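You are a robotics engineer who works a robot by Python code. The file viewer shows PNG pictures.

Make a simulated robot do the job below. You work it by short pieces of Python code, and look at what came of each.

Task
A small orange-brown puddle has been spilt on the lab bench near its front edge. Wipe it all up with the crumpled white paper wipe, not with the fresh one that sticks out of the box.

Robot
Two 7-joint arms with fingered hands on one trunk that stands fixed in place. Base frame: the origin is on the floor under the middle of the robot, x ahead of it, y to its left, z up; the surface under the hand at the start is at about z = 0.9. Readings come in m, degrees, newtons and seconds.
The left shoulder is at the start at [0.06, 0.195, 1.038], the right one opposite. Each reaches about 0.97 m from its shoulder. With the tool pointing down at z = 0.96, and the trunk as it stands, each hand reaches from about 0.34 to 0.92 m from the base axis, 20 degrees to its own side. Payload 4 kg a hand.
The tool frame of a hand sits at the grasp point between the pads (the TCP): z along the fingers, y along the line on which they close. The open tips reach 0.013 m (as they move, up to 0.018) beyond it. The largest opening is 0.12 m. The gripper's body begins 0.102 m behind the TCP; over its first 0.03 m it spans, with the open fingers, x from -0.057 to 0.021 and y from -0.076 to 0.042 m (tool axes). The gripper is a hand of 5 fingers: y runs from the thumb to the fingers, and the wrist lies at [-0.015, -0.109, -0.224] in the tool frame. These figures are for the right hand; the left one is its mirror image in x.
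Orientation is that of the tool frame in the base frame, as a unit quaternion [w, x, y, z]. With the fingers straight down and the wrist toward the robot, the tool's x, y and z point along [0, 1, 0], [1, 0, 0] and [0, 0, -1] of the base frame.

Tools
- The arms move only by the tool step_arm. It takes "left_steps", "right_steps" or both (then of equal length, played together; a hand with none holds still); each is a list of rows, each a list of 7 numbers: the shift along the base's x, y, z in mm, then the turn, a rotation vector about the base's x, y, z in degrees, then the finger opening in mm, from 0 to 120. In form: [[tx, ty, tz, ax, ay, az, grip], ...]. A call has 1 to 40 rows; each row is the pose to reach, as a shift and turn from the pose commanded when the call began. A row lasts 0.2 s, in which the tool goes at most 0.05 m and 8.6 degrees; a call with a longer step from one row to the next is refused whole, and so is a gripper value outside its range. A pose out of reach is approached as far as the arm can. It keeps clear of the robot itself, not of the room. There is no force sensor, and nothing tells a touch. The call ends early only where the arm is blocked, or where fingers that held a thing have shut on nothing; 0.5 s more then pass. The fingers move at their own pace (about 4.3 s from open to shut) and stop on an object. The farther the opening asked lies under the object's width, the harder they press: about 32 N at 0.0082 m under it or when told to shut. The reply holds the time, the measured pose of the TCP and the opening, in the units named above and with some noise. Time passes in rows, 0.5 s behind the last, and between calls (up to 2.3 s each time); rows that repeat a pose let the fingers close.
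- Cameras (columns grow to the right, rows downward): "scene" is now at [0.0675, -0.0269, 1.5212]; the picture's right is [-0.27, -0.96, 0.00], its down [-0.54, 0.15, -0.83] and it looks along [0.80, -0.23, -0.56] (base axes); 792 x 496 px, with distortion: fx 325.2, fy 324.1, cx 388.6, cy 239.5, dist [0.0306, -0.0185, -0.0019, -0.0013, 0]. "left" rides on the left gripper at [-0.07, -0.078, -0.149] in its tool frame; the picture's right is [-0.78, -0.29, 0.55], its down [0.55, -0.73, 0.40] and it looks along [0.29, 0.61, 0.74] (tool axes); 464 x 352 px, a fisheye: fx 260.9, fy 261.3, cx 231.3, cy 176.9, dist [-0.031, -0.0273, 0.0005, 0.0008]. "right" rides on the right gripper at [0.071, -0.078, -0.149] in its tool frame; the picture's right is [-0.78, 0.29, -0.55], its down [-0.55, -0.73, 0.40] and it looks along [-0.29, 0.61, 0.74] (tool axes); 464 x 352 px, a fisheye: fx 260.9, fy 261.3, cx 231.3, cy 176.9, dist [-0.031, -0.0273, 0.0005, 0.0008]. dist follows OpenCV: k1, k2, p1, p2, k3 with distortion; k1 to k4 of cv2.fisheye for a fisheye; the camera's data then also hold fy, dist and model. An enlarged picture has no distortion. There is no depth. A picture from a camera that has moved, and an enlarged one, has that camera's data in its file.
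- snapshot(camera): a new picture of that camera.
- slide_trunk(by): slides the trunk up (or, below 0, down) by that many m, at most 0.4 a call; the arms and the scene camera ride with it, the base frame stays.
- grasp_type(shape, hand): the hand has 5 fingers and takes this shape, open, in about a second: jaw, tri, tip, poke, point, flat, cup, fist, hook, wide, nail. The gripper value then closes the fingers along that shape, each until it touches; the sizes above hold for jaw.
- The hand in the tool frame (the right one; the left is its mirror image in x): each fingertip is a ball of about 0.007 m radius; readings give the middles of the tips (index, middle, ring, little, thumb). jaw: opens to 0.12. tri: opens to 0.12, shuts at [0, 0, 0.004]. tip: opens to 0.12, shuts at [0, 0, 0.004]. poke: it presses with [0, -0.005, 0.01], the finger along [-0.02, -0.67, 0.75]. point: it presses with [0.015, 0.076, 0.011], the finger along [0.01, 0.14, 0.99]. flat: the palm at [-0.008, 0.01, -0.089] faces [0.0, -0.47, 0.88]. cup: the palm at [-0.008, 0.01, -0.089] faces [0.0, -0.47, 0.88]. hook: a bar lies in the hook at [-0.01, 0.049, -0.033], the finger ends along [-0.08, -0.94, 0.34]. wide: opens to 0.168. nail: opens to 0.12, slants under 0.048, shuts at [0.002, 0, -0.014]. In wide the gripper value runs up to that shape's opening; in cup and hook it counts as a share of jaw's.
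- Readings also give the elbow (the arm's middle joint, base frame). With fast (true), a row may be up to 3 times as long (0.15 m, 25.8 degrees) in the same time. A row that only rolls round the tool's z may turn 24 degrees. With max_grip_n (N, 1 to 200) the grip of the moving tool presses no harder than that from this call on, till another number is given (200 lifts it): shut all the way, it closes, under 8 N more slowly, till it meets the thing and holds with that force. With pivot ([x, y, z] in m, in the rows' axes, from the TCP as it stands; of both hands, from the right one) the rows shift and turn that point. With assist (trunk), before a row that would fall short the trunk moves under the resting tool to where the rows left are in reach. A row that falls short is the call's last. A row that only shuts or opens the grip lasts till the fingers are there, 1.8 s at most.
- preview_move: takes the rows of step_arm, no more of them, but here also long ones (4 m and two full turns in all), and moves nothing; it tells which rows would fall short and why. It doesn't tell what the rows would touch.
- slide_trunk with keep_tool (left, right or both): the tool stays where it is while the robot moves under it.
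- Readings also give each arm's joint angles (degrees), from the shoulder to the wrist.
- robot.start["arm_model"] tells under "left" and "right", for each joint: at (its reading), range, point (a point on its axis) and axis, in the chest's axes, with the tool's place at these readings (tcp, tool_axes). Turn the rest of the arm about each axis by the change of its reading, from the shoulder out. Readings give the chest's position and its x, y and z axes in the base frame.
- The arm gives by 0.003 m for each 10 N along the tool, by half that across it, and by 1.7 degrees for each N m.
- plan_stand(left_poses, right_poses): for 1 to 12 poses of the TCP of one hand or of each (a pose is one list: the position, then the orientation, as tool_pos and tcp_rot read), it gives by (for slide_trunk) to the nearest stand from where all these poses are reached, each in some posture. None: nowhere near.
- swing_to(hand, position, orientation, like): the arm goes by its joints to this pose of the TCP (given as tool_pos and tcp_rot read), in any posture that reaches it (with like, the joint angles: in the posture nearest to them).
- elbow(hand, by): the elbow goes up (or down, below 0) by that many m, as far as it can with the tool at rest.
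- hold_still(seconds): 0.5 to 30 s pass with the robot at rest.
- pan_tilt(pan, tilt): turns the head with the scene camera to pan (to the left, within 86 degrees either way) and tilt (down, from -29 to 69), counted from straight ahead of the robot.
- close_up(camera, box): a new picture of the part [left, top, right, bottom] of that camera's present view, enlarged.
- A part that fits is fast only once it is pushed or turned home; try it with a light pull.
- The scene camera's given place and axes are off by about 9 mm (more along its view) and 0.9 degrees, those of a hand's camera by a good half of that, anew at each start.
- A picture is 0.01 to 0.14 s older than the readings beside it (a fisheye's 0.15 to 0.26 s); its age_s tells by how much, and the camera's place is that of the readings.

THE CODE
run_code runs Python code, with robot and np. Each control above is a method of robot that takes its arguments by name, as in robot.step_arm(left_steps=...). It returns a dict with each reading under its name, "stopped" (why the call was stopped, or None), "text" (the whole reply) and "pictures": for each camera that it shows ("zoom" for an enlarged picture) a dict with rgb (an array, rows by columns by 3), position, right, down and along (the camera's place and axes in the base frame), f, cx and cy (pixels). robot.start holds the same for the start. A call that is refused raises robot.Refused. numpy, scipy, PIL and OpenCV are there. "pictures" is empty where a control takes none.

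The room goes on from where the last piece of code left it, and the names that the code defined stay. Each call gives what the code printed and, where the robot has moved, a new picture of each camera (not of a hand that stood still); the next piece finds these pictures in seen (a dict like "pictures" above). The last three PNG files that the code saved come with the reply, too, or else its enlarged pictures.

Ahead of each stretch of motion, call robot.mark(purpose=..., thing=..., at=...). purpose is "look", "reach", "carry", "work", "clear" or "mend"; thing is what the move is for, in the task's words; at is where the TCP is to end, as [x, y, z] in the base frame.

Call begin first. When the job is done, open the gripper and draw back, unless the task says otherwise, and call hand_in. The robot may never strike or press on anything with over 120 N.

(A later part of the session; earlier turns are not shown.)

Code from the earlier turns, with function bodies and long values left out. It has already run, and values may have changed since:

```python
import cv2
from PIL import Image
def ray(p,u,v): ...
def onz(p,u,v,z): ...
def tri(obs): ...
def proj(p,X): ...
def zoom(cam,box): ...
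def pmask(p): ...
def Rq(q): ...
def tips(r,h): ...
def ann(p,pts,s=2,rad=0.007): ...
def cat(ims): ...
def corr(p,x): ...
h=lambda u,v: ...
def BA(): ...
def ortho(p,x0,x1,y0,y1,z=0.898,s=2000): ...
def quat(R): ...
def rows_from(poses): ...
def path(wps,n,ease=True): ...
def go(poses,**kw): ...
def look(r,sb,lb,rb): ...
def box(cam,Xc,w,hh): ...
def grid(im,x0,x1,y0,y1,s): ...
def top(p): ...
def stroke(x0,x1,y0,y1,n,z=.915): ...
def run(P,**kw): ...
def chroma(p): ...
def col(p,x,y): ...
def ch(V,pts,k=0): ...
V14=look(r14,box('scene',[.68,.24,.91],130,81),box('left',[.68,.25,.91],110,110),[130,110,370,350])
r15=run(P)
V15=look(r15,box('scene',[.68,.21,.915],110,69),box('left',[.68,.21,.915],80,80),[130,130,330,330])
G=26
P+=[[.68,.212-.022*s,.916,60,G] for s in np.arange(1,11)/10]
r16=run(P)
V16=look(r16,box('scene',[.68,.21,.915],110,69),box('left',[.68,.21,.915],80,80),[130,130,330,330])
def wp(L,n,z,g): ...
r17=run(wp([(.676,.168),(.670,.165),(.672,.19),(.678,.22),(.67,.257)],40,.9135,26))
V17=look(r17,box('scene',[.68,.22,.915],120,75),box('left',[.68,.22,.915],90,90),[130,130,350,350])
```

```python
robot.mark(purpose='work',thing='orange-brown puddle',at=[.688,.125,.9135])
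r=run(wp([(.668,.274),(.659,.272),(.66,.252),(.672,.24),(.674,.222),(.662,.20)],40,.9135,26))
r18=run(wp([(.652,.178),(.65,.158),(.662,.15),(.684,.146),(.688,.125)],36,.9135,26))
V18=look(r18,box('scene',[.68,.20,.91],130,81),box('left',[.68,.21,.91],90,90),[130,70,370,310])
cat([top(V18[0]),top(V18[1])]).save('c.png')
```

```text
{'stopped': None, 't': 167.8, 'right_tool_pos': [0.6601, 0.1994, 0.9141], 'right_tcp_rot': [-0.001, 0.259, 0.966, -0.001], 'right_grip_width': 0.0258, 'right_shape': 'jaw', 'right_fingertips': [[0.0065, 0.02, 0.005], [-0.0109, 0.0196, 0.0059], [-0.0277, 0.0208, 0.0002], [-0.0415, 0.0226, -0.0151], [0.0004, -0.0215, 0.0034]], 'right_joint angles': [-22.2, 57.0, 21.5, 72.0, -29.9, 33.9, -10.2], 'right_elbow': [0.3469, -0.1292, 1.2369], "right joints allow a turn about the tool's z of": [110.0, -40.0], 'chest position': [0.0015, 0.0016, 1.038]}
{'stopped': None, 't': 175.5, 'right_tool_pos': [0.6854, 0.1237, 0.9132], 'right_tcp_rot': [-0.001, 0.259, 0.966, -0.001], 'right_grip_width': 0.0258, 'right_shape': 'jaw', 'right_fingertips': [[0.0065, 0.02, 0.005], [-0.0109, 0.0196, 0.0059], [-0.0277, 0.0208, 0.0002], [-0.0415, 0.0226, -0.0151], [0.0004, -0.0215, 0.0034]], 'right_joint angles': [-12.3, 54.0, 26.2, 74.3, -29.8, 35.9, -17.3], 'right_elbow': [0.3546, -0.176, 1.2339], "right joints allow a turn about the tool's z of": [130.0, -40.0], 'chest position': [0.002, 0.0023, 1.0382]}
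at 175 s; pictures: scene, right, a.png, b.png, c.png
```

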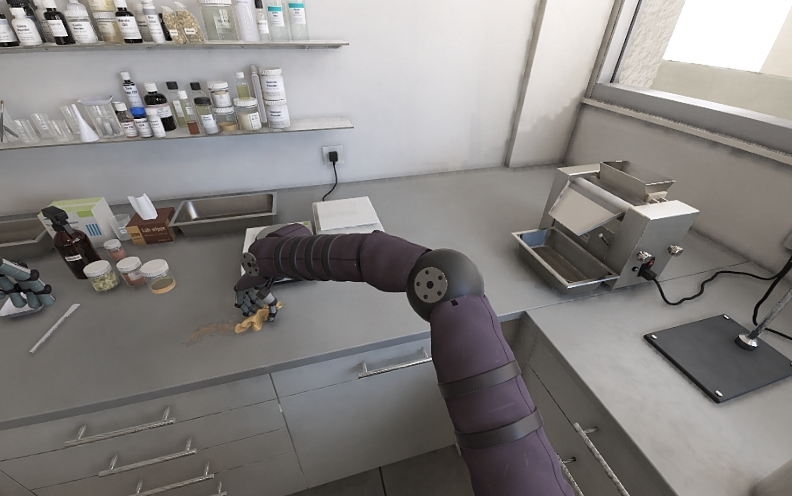

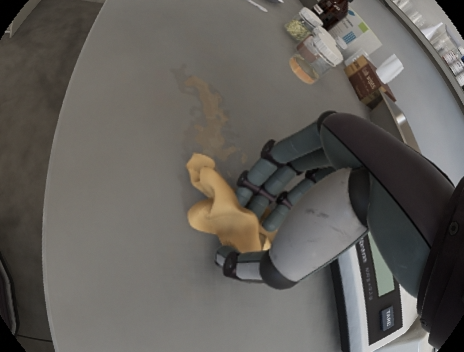

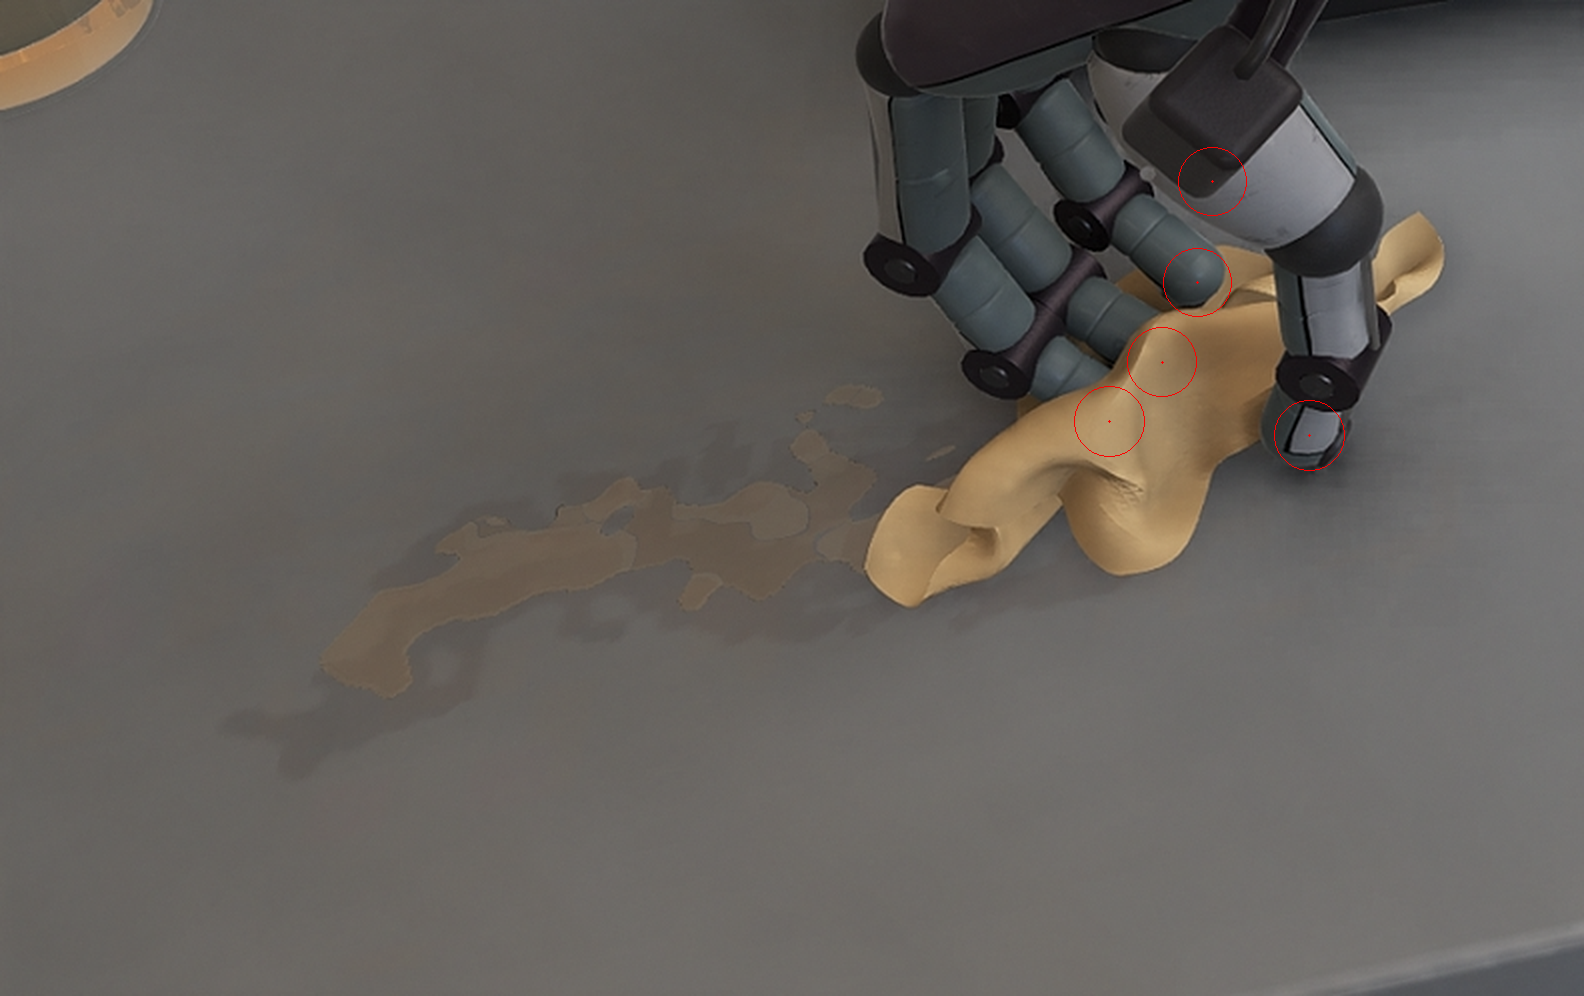

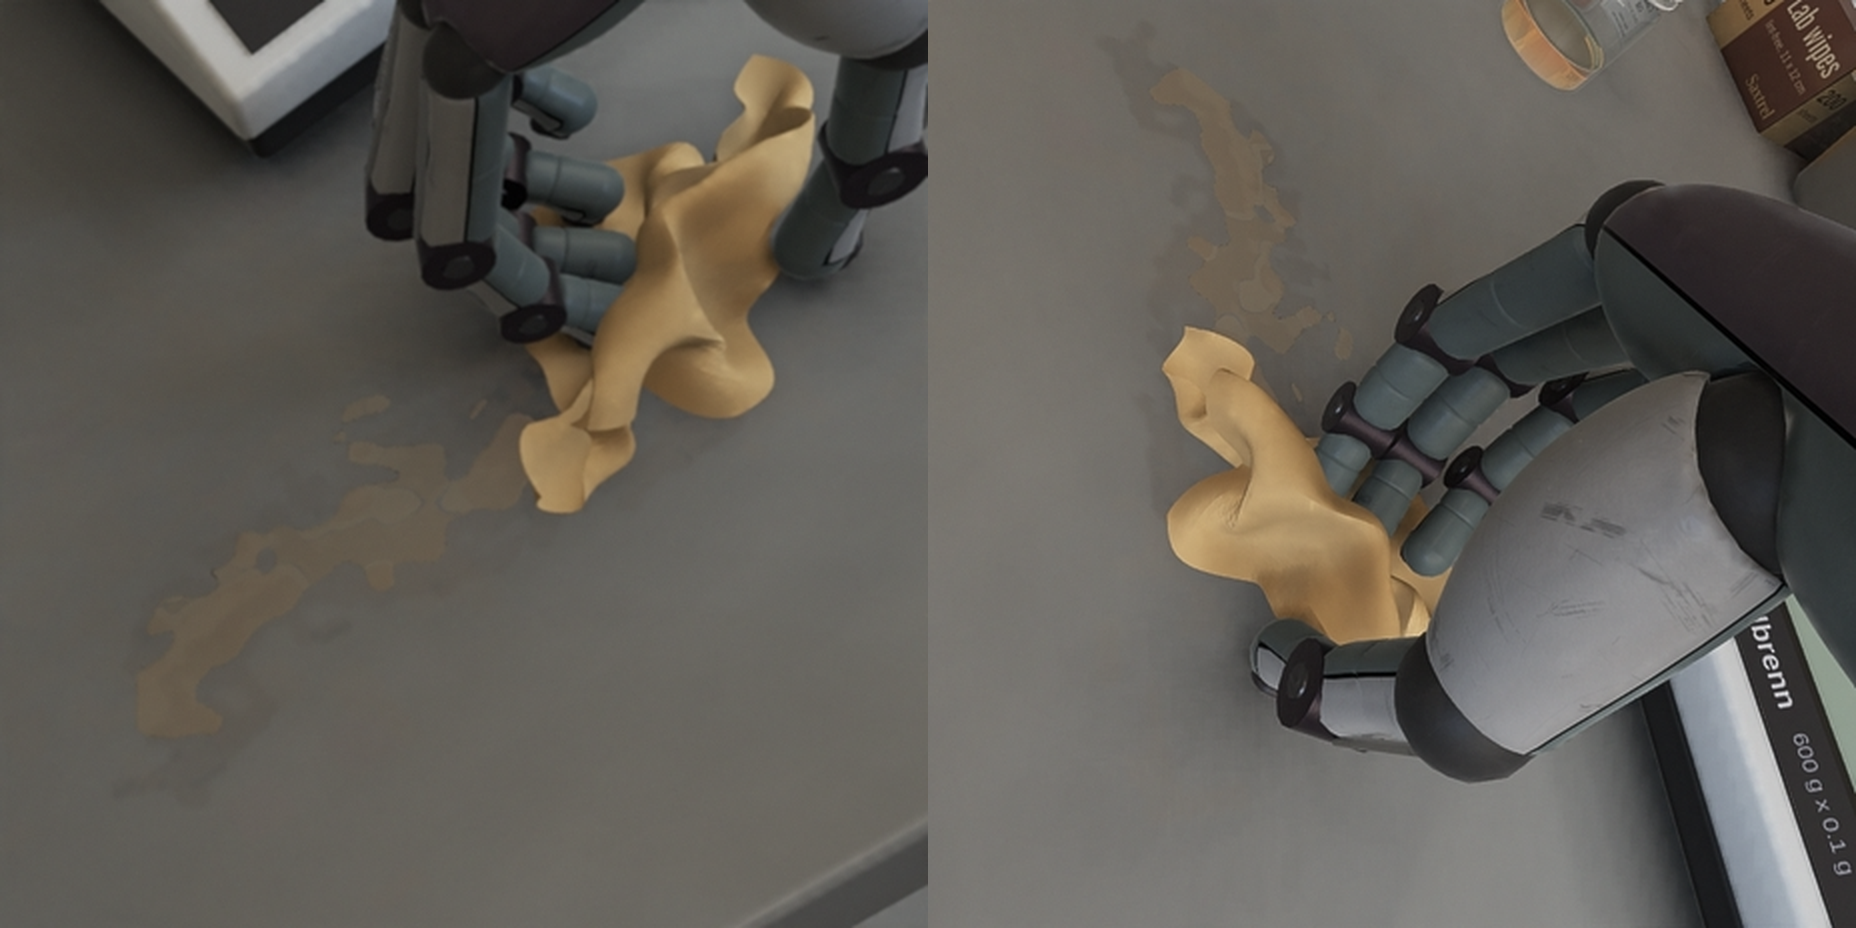

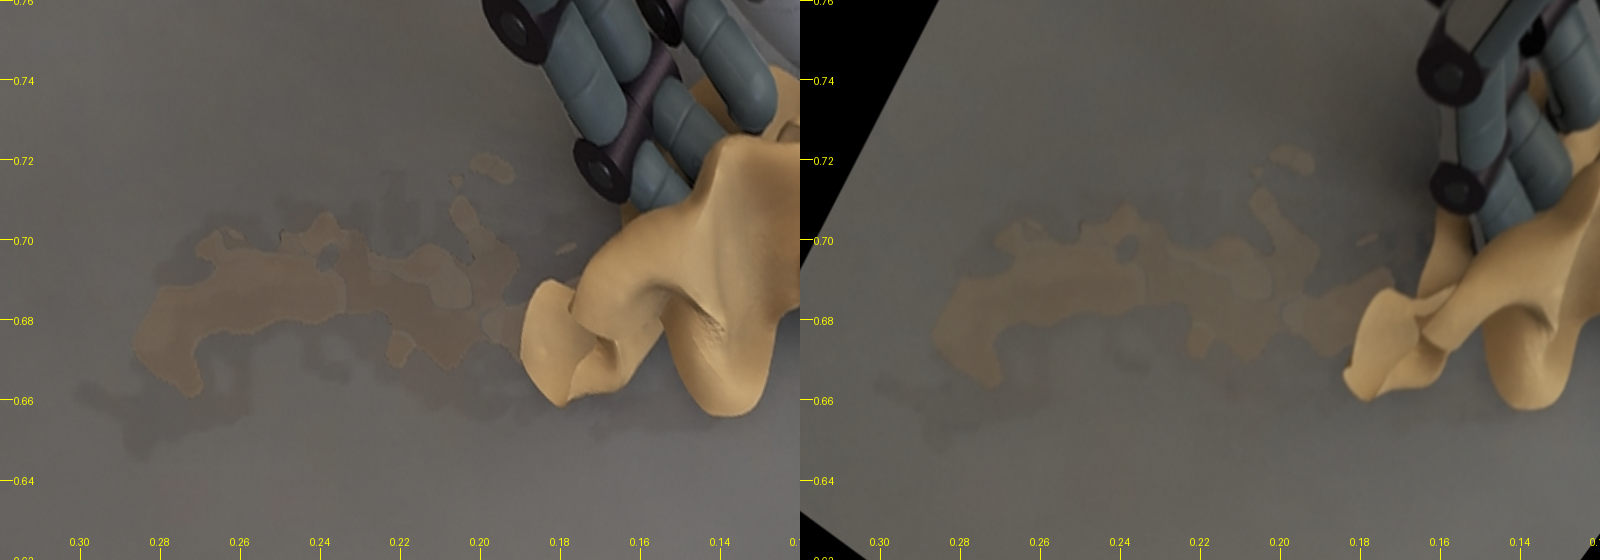

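```python
robot.mark(purpose='work',thing='orange-brown puddle',at=[.655,.30,.9135])
r=run(wp([(.68,.145),(.676,.18),(.674,.21)],40,.9135,26))
r19=run(wp([(.675,.24),(.664,.268),(.655,.30)],40,.9135,26))
V19=look(r19,box('scene',[.68,.22,.91],140,88),box('left',[.68,.22,.91],110,110),[130,110,370,350])
cat([top(V19[0]),top(V19[1])]).save('c.png')
```

```text
{'stopped': None, 't': 183.7, 'right_tool_pos': [0.6731, 0.2086, 0.9152], 'right_tcp_rot': [0.0, 0.259, 0.966, -0.001], 'right_grip_width': 0.0258, 'right_shape': 'jaw', 'right_fingertips': [[0.0065, 0.02, 0.005], [-0.0109, 0.0196, 0.0059], [-0.0277, 0.0208, 0.0002], [-0.0415, 0.0226, -0.0151], [0.0004, -0.0215, 0.0034]], 'right_joint angles': [-21.8, 60.1, 23.7, 66.8, -31.9, 36.8, -10.4], 'right_elbow': [0.3582, -0.121, 1.2208], "right joints allow a turn about the tool's z of": [100.0, -30.0], 'chest position': [0.002, 0.0026, 1.0382]}
{'stopped': None, 't': 192.1, 'right_tool_pos': [0.6525, 0.2986, 0.9154], 'right_tcp_rot': [0.0, 0.259, 0.966, -0.001], 'right_grip_width': 0.0258, 'right_shape': 'jaw', 'right_fingertips': [[0.0065, 0.02, 0.005], [-0.0109, 0.0196, 0.0059], [-0.0277, 0.0208, 0.0002], [-0.0415, 0.0226, -0.0151], [0.0004, -0.0215, 0.0034]], 'right_joint angles': [-31.2, 69.1, 23.1, 53.8, -34.2, 40.7, -4.8], 'right_elbow': [0.3448, -0.0488, 1.1904], "right joints allow a turn about the tool's z of": [80.0, -20.0], 'chest position': [0.0019, 0.0028, 1.0382]}
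at 192 s; pictures: scene, right, a.png, b.png, c.png
```

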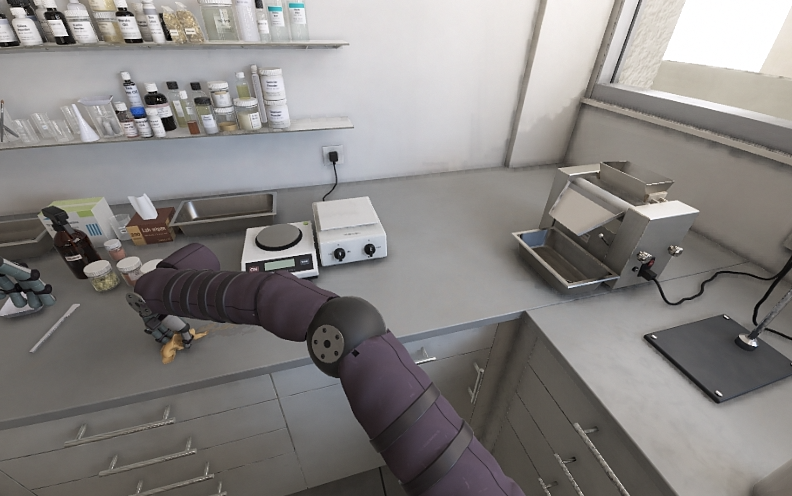

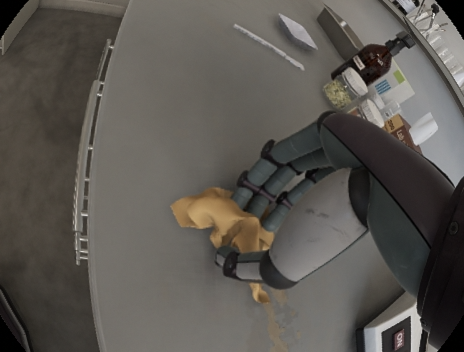

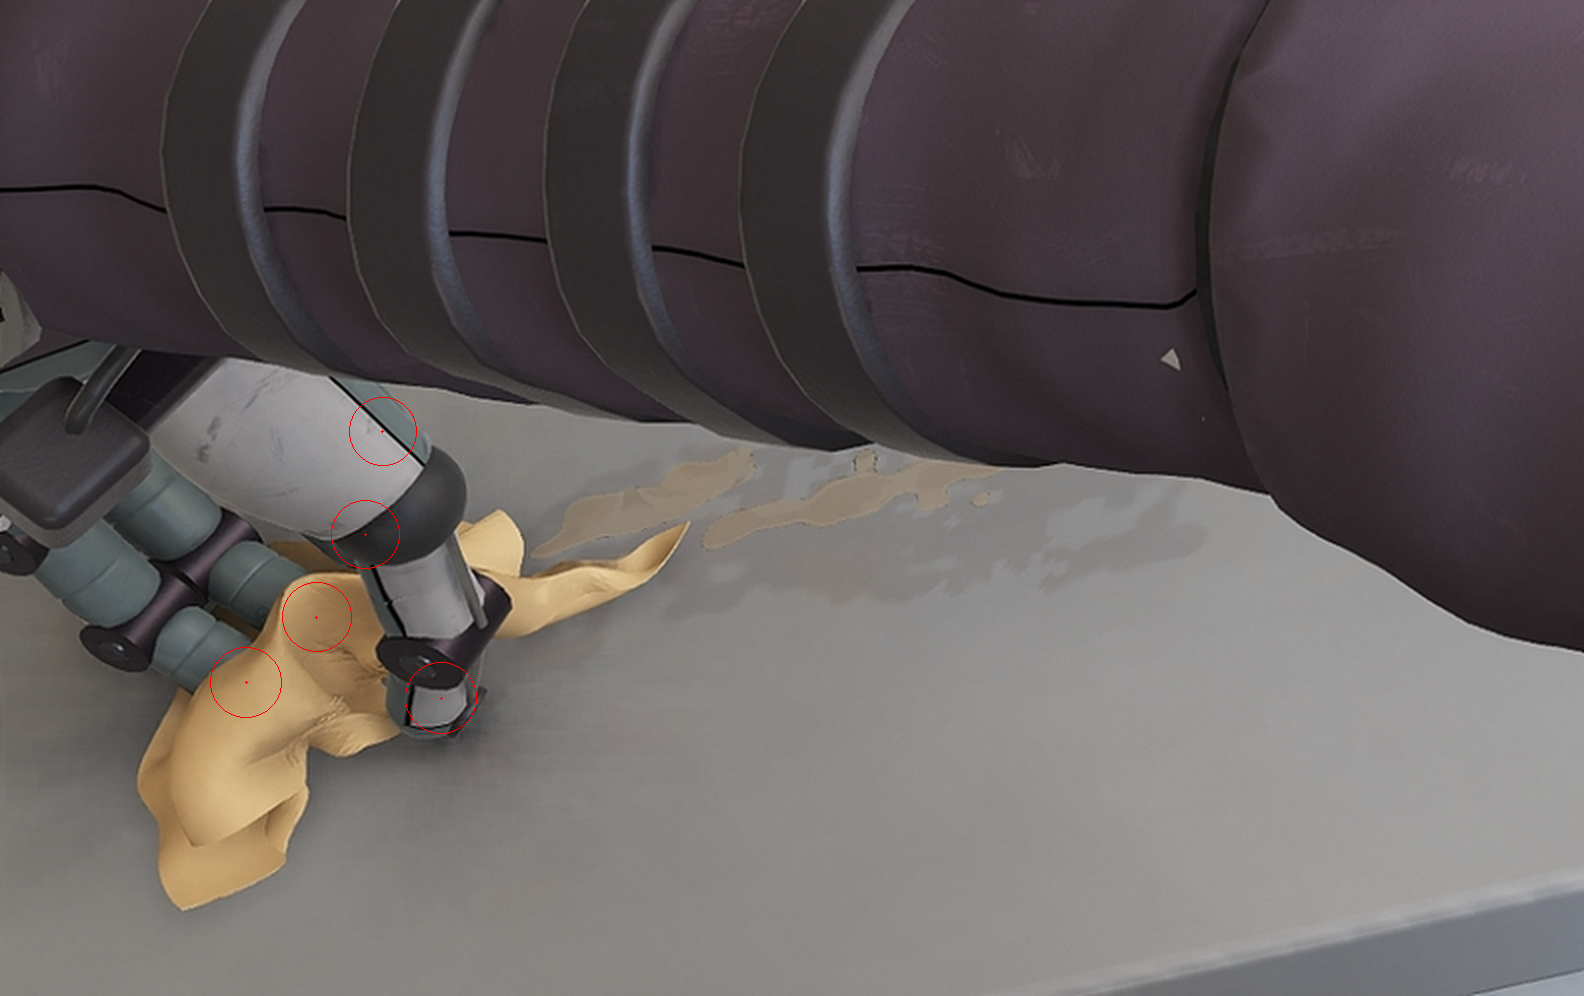

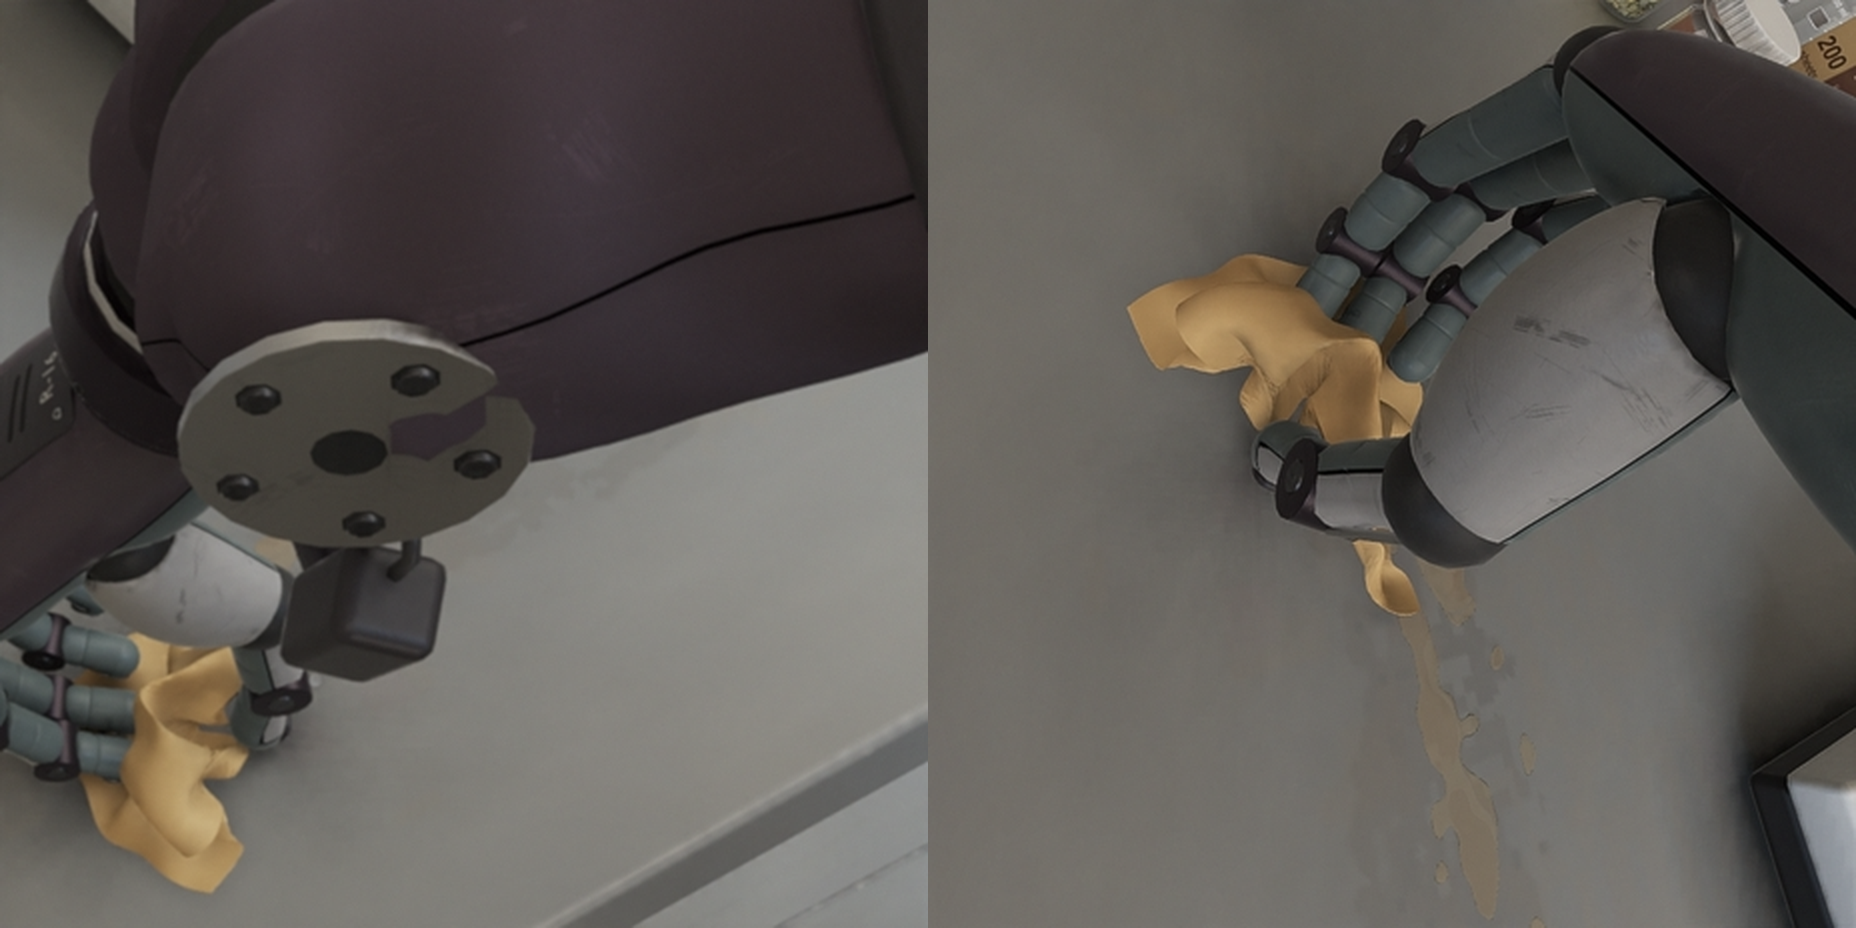

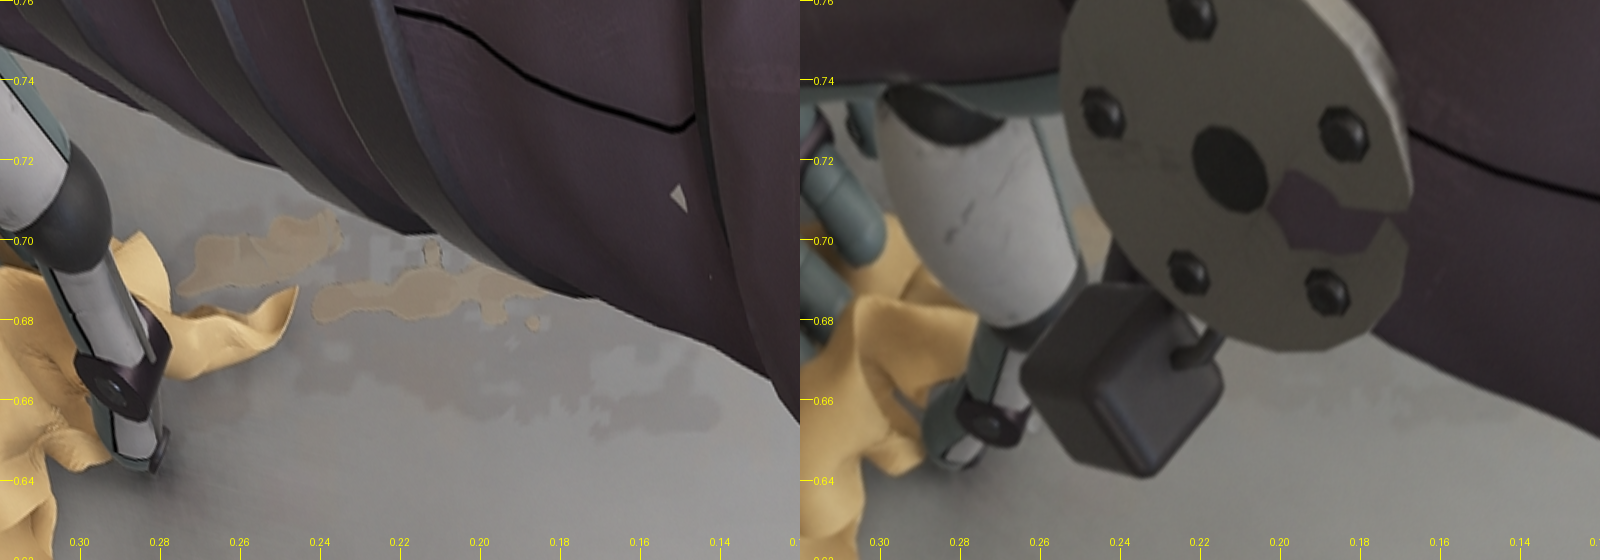

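```python
robot.mark(purpose='work',thing='orange-brown puddle',at=[.696,.12,.9155])
r=run(wp([(.675,.282),(.692,.255),(.692,.21)],40,.9155,26))
r20=run(wp([(.693,.17),(.696,.12)],36,.9155,26))
V20=look(r20,box('scene',[.68,.20,.91],140,88),box('left',[.68,.21,.91],100,100),[130,60,380,310])
cat([top(V20[0]),top(V20[1])]).save('c.png')
```

```text
{'stopped': None, 't': 200.8, 'right_tool_pos': [0.691, 0.2085, 0.9171], 'right_tcp_rot': [-0.001, 0.259, 0.966, -0.001], 'right_grip_width': 0.0258, 'right_shape': 'jaw', 'right_fingertips': [[0.0065, 0.02, 0.005], [-0.0109, 0.0196, 0.0059], [-0.0277, 0.0208, 0.0002], [-0.0415, 0.0226, -0.0151], [0.0004, -0.0215, 0.0034]], 'right_joint angles': [-21.7, 63.1, 24.7, 60.2, -31.3, 40.3, -13.2], 'right_elbow': [0.3573, -0.1089, 1.205], "right joints allow a turn about the tool's z of": [100.0, -30.0], 'chest position': [0.002, 0.0026, 1.0382]}
{'stopped': None, 't': 208.3, 'right_tool_pos': [0.6943, 0.1193, 0.9158], 'right_tcp_rot': [-0.001, 0.259, 0.966, -0.001], 'right_grip_width': 0.0258, 'right_shape': 'jaw', 'right_fingertips': [[0.0065, 0.02, 0.005], [-0.0109, 0.0196, 0.0059], [-0.0277, 0.0208, 0.0002], [-0.0415, 0.0226, -0.0151], [0.0004, -0.0215, 0.0034]], 'right_joint angles': [-12.5, 54.6, 25.5, 72.0, -27.9, 37.1, -19.5], 'right_elbow': [0.3544, -0.1793, 1.2314], "right joints allow a turn about the tool's z of": [120.0, -40.0], 'chest position': [0.002, 0.0022, 1.0382]}
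at 208 s; pictures: scene, right, a.png, b.png, c.png
```

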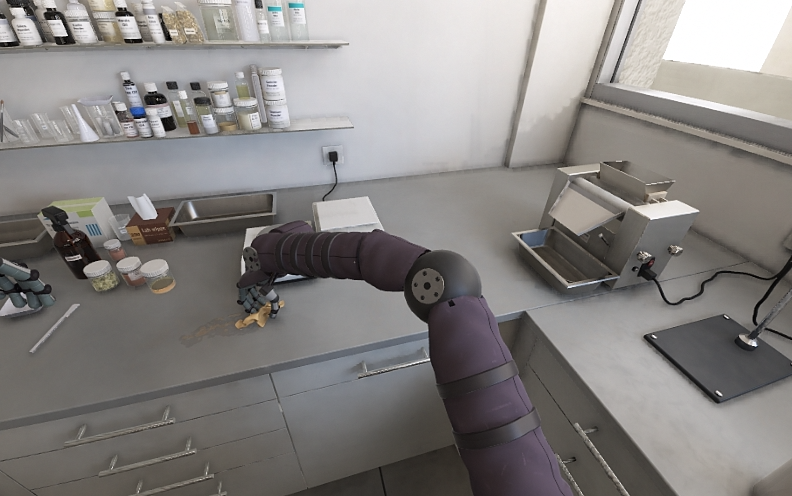

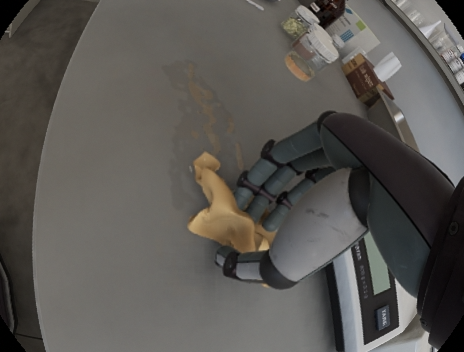

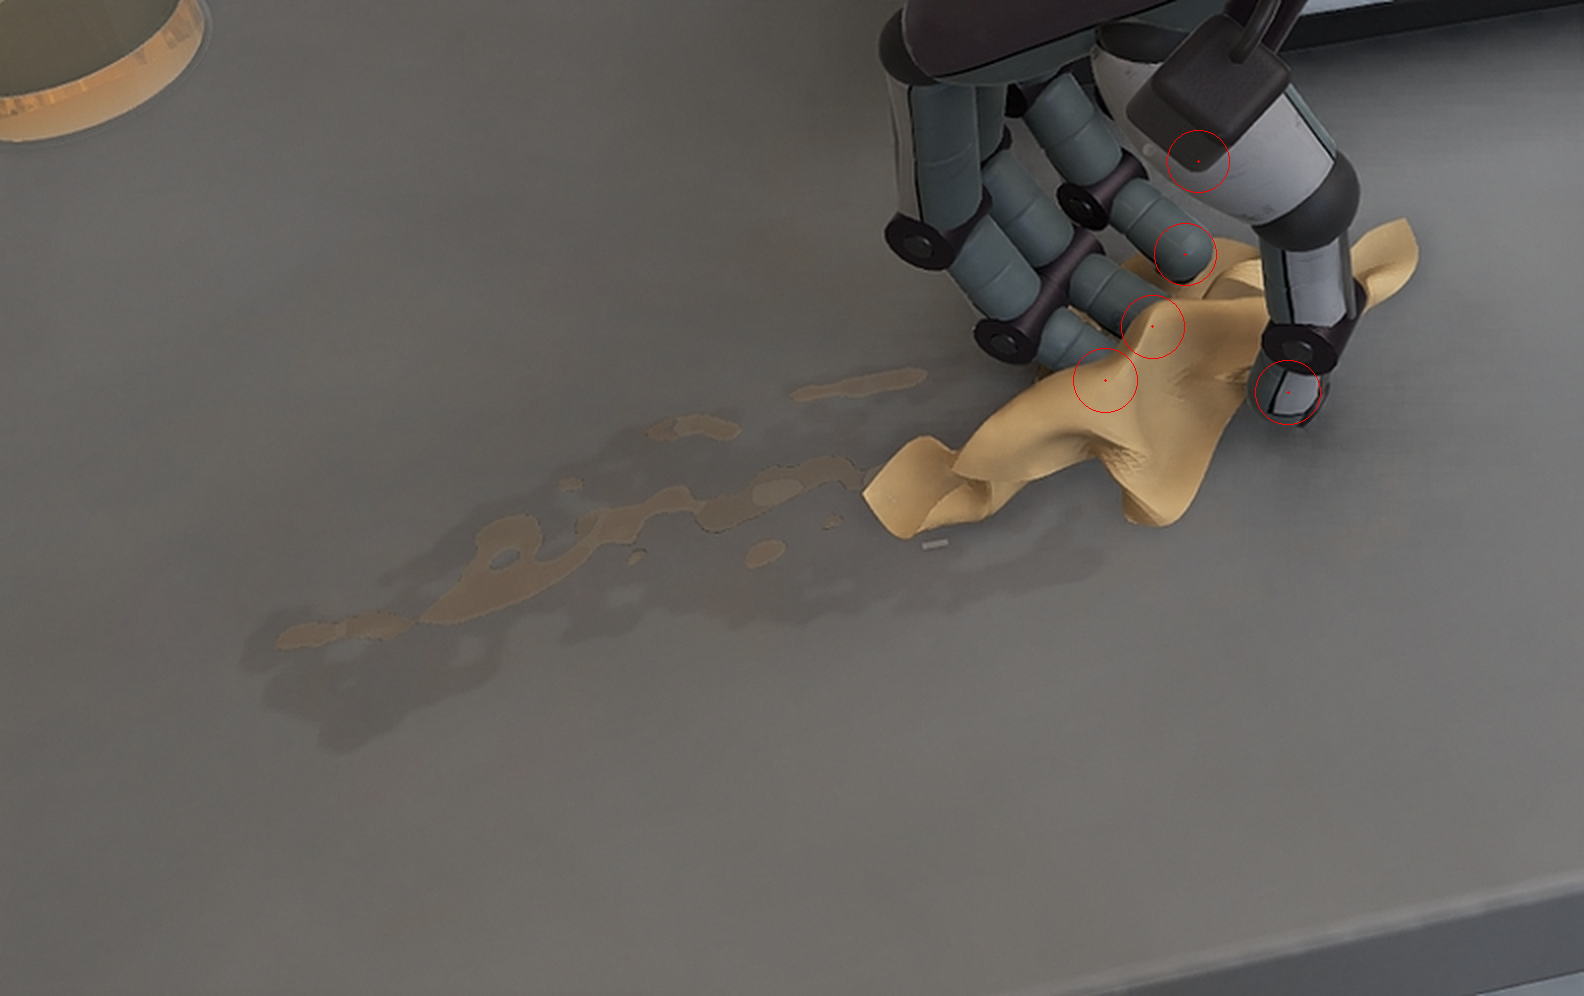

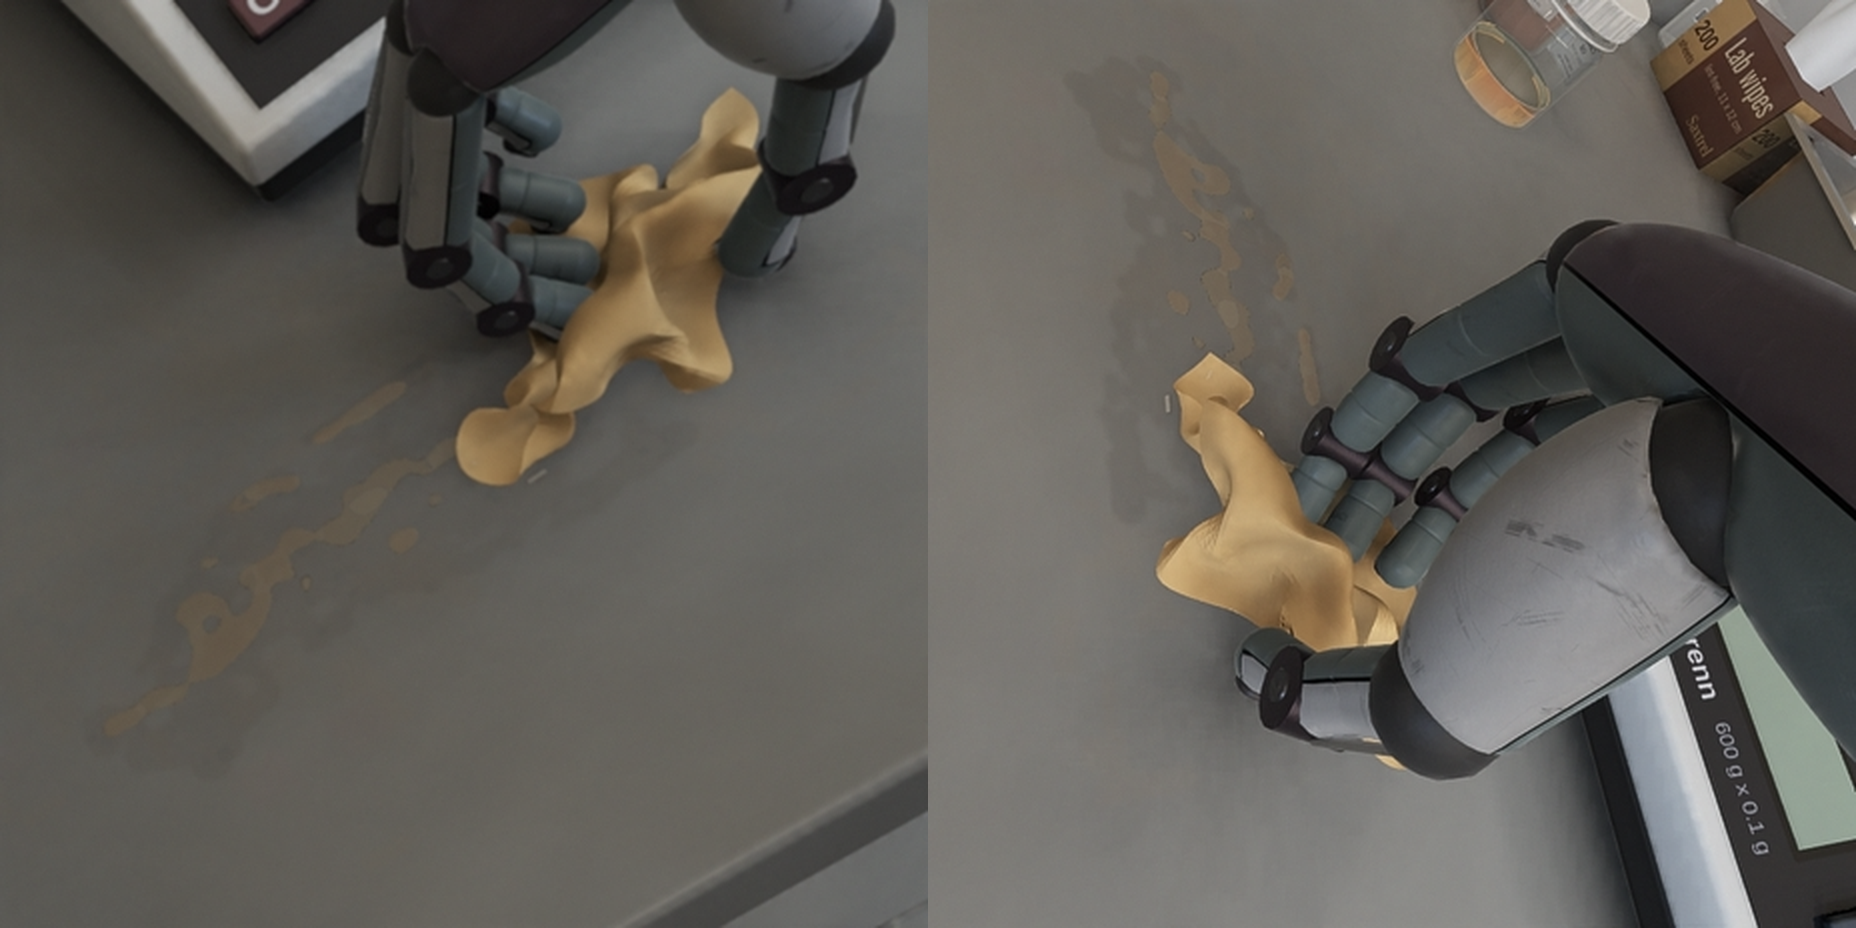

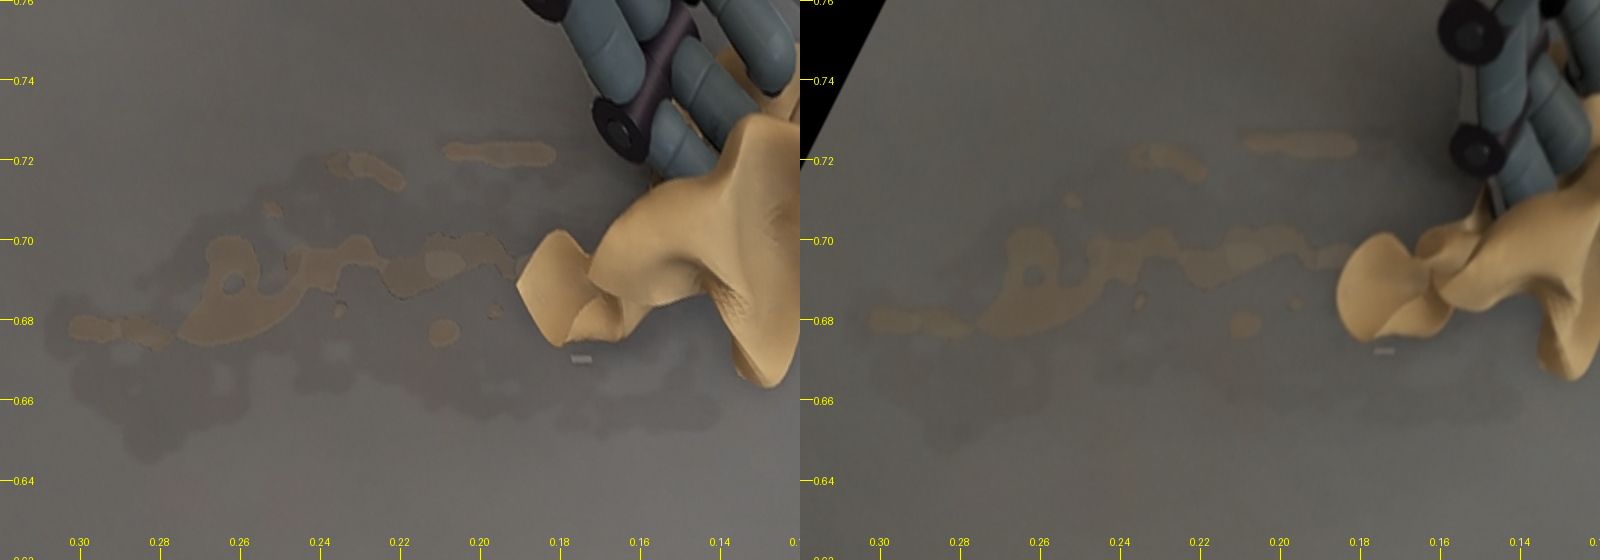

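```python
def enh(p,x0=.63,x1=.75,y0=.08,y1=.34,s=5000):
    a=np.array(ortho(p,x0,x1,y0,y1,.9,s)).astype(np.float32)+1
    g=a.mean(2);m=((np.abs(np.log(a[...,0]/a[...,2]))<0.12)&(g>75)).astype(np.float32)
    bg=cv2.GaussianBlur(a*m[...,None],(0,0),60)/(cv2.GaussianBlur(m,(0,0),60)[...,None]+1e-6)
    o=np.clip(128+900*np.log(a/(bg+1e-3)),0,255).astype(np.uint8)
    return np.array(grid(Image.fromarray(o),x0,x1,y0,y1,s))
Image.fromarray(np.vstack([enh(V18[0]),enh(V20[0])])).save('a.png')
Image.fromarray(np.vstack([enh(V17[0]),enh(V19[2])])).save('b.png')
for n,V in (('14',V14),('15',V15),('16',V16),('17',V17),('18',V18),('19',V19),('20',V20)):
    a=V[0]['rgb'][60:].astype(float);m=(a[...,0]>170)&(a[...,2]<0.75*a[...,0]);q=a[m]
    print(n,np.percentile(q[:,1]/q[:,0],[25,50,75]).round(3),np.percentile(q[:,2]/q[:,0],[25,50,75]).round(3))
```

```text
14 [0.834 0.852 0.87 ] [0.631 0.656 0.689]
15 [0.82  0.83  0.842] [0.587 0.602 0.642]
16 [0.811 0.823 0.833] [0.574 0.59  0.619]
17 [0.817 0.831 0.846] [0.566 0.585 0.611]
18 [0.819 0.83  0.842] [0.573 0.592 0.611]
19 [0.82  0.837 0.854] [0.561 0.591 0.622]
20 [0.82  0.836 0.848] [0.575 0.602 0.621]
at 208 s; pictures: a.png, b.png
```

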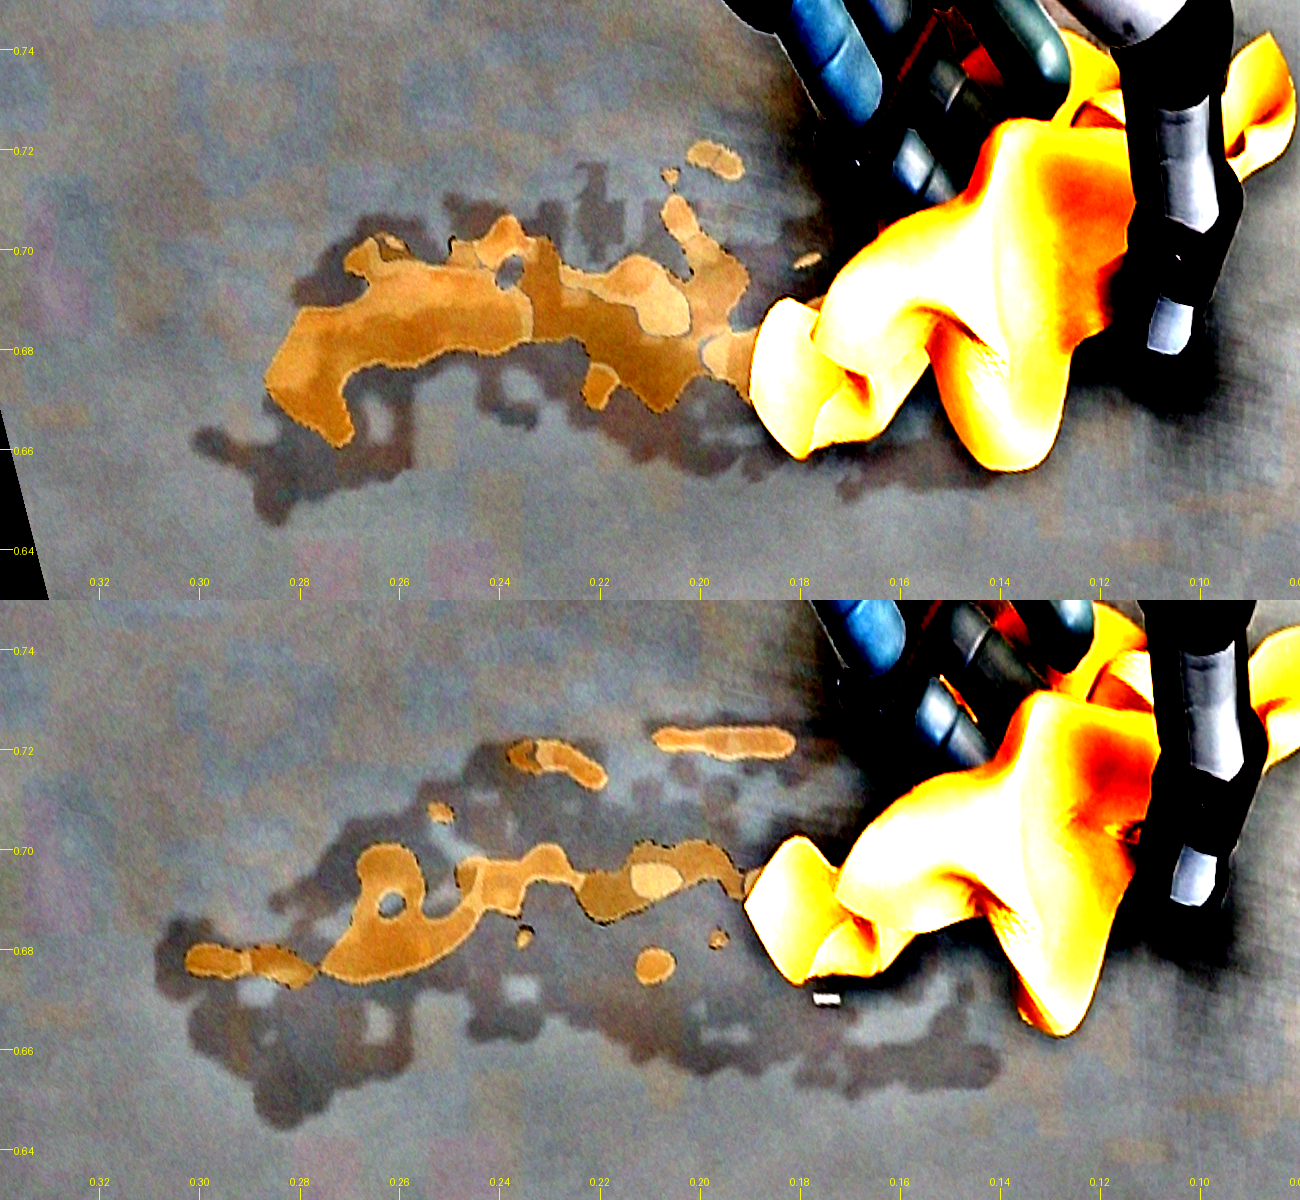

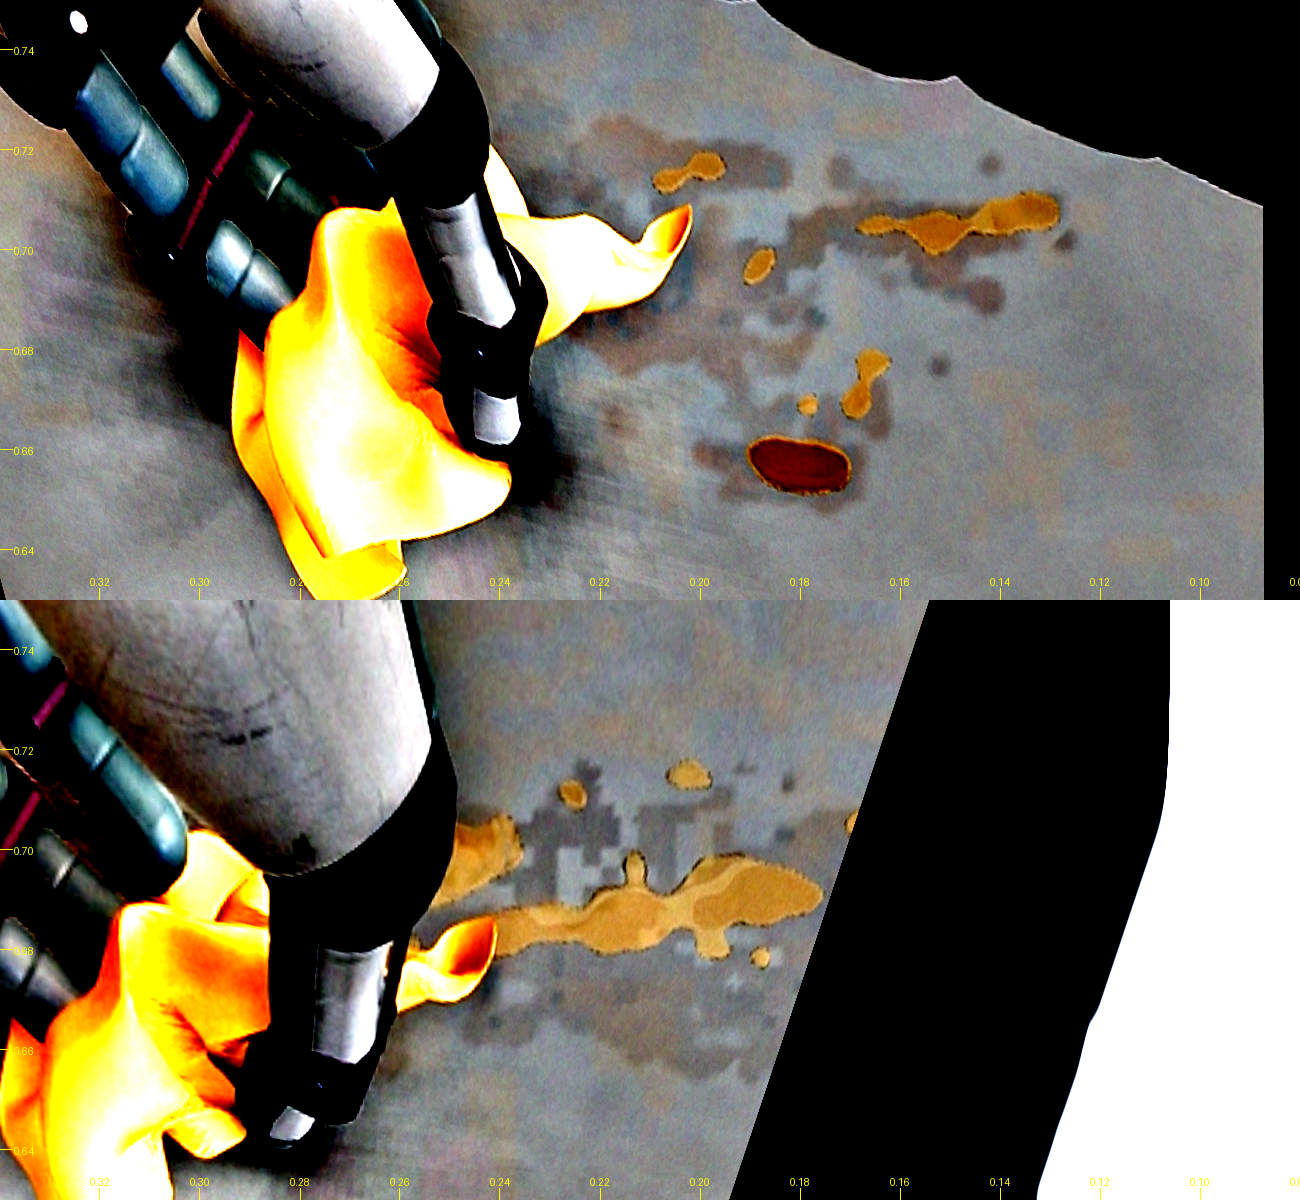

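```python
robot.mark(purpose='work',thing='orange-brown puddle',at=[.676,.253,.9135])
P=[[.696,.12,.9155,60,13]]+[[q[0],q[1],q[2],60,13] for q in path([[.695,.128,.942,60,13],[.686,.19,.95,60,13],[.677,.247,.942,60,13],[.676,.253,.9135,60,13]],12)]
r21=run(P,max_grip_n=4)
V21=look(r21,box('scene',[.68,.20,.91],140,88),box('left',[.68,.21,.91],100,100),[130,110,370,350])
Image.fromarray(enh(V21[0])).save('c.png')
```

```text
{'stopped': None, 't': 211.9, 'right_tool_pos': [0.6741, 0.2519, 0.9147], 'right_tcp_rot': [-0.001, 0.259, 0.966, -0.001], 'right_grip_width': 0.01, 'right_shape': 'jaw', 'right_fingertips': [[0.0056, 0.0111, 0.0035], [-0.0102, 0.0128, 0.0034], [-0.0279, 0.0075, -0.0002], [-0.0422, 0.0088, -0.0145], [-0.0001, -0.0135, 0.0036]], 'right_joint angles': [-26.7, 66.1, 23.0, 56.9, -31.6, 40.2, -9.8], 'right_elbow': [0.3548, -0.0782, 1.1999], "right joints allow a turn about the tool's z of": [90.0, -20.0], 'chest position': [0.002, 0.0027, 1.0382]}
at 212 s; pictures: scene, right, a.png, b.png, c.png
```

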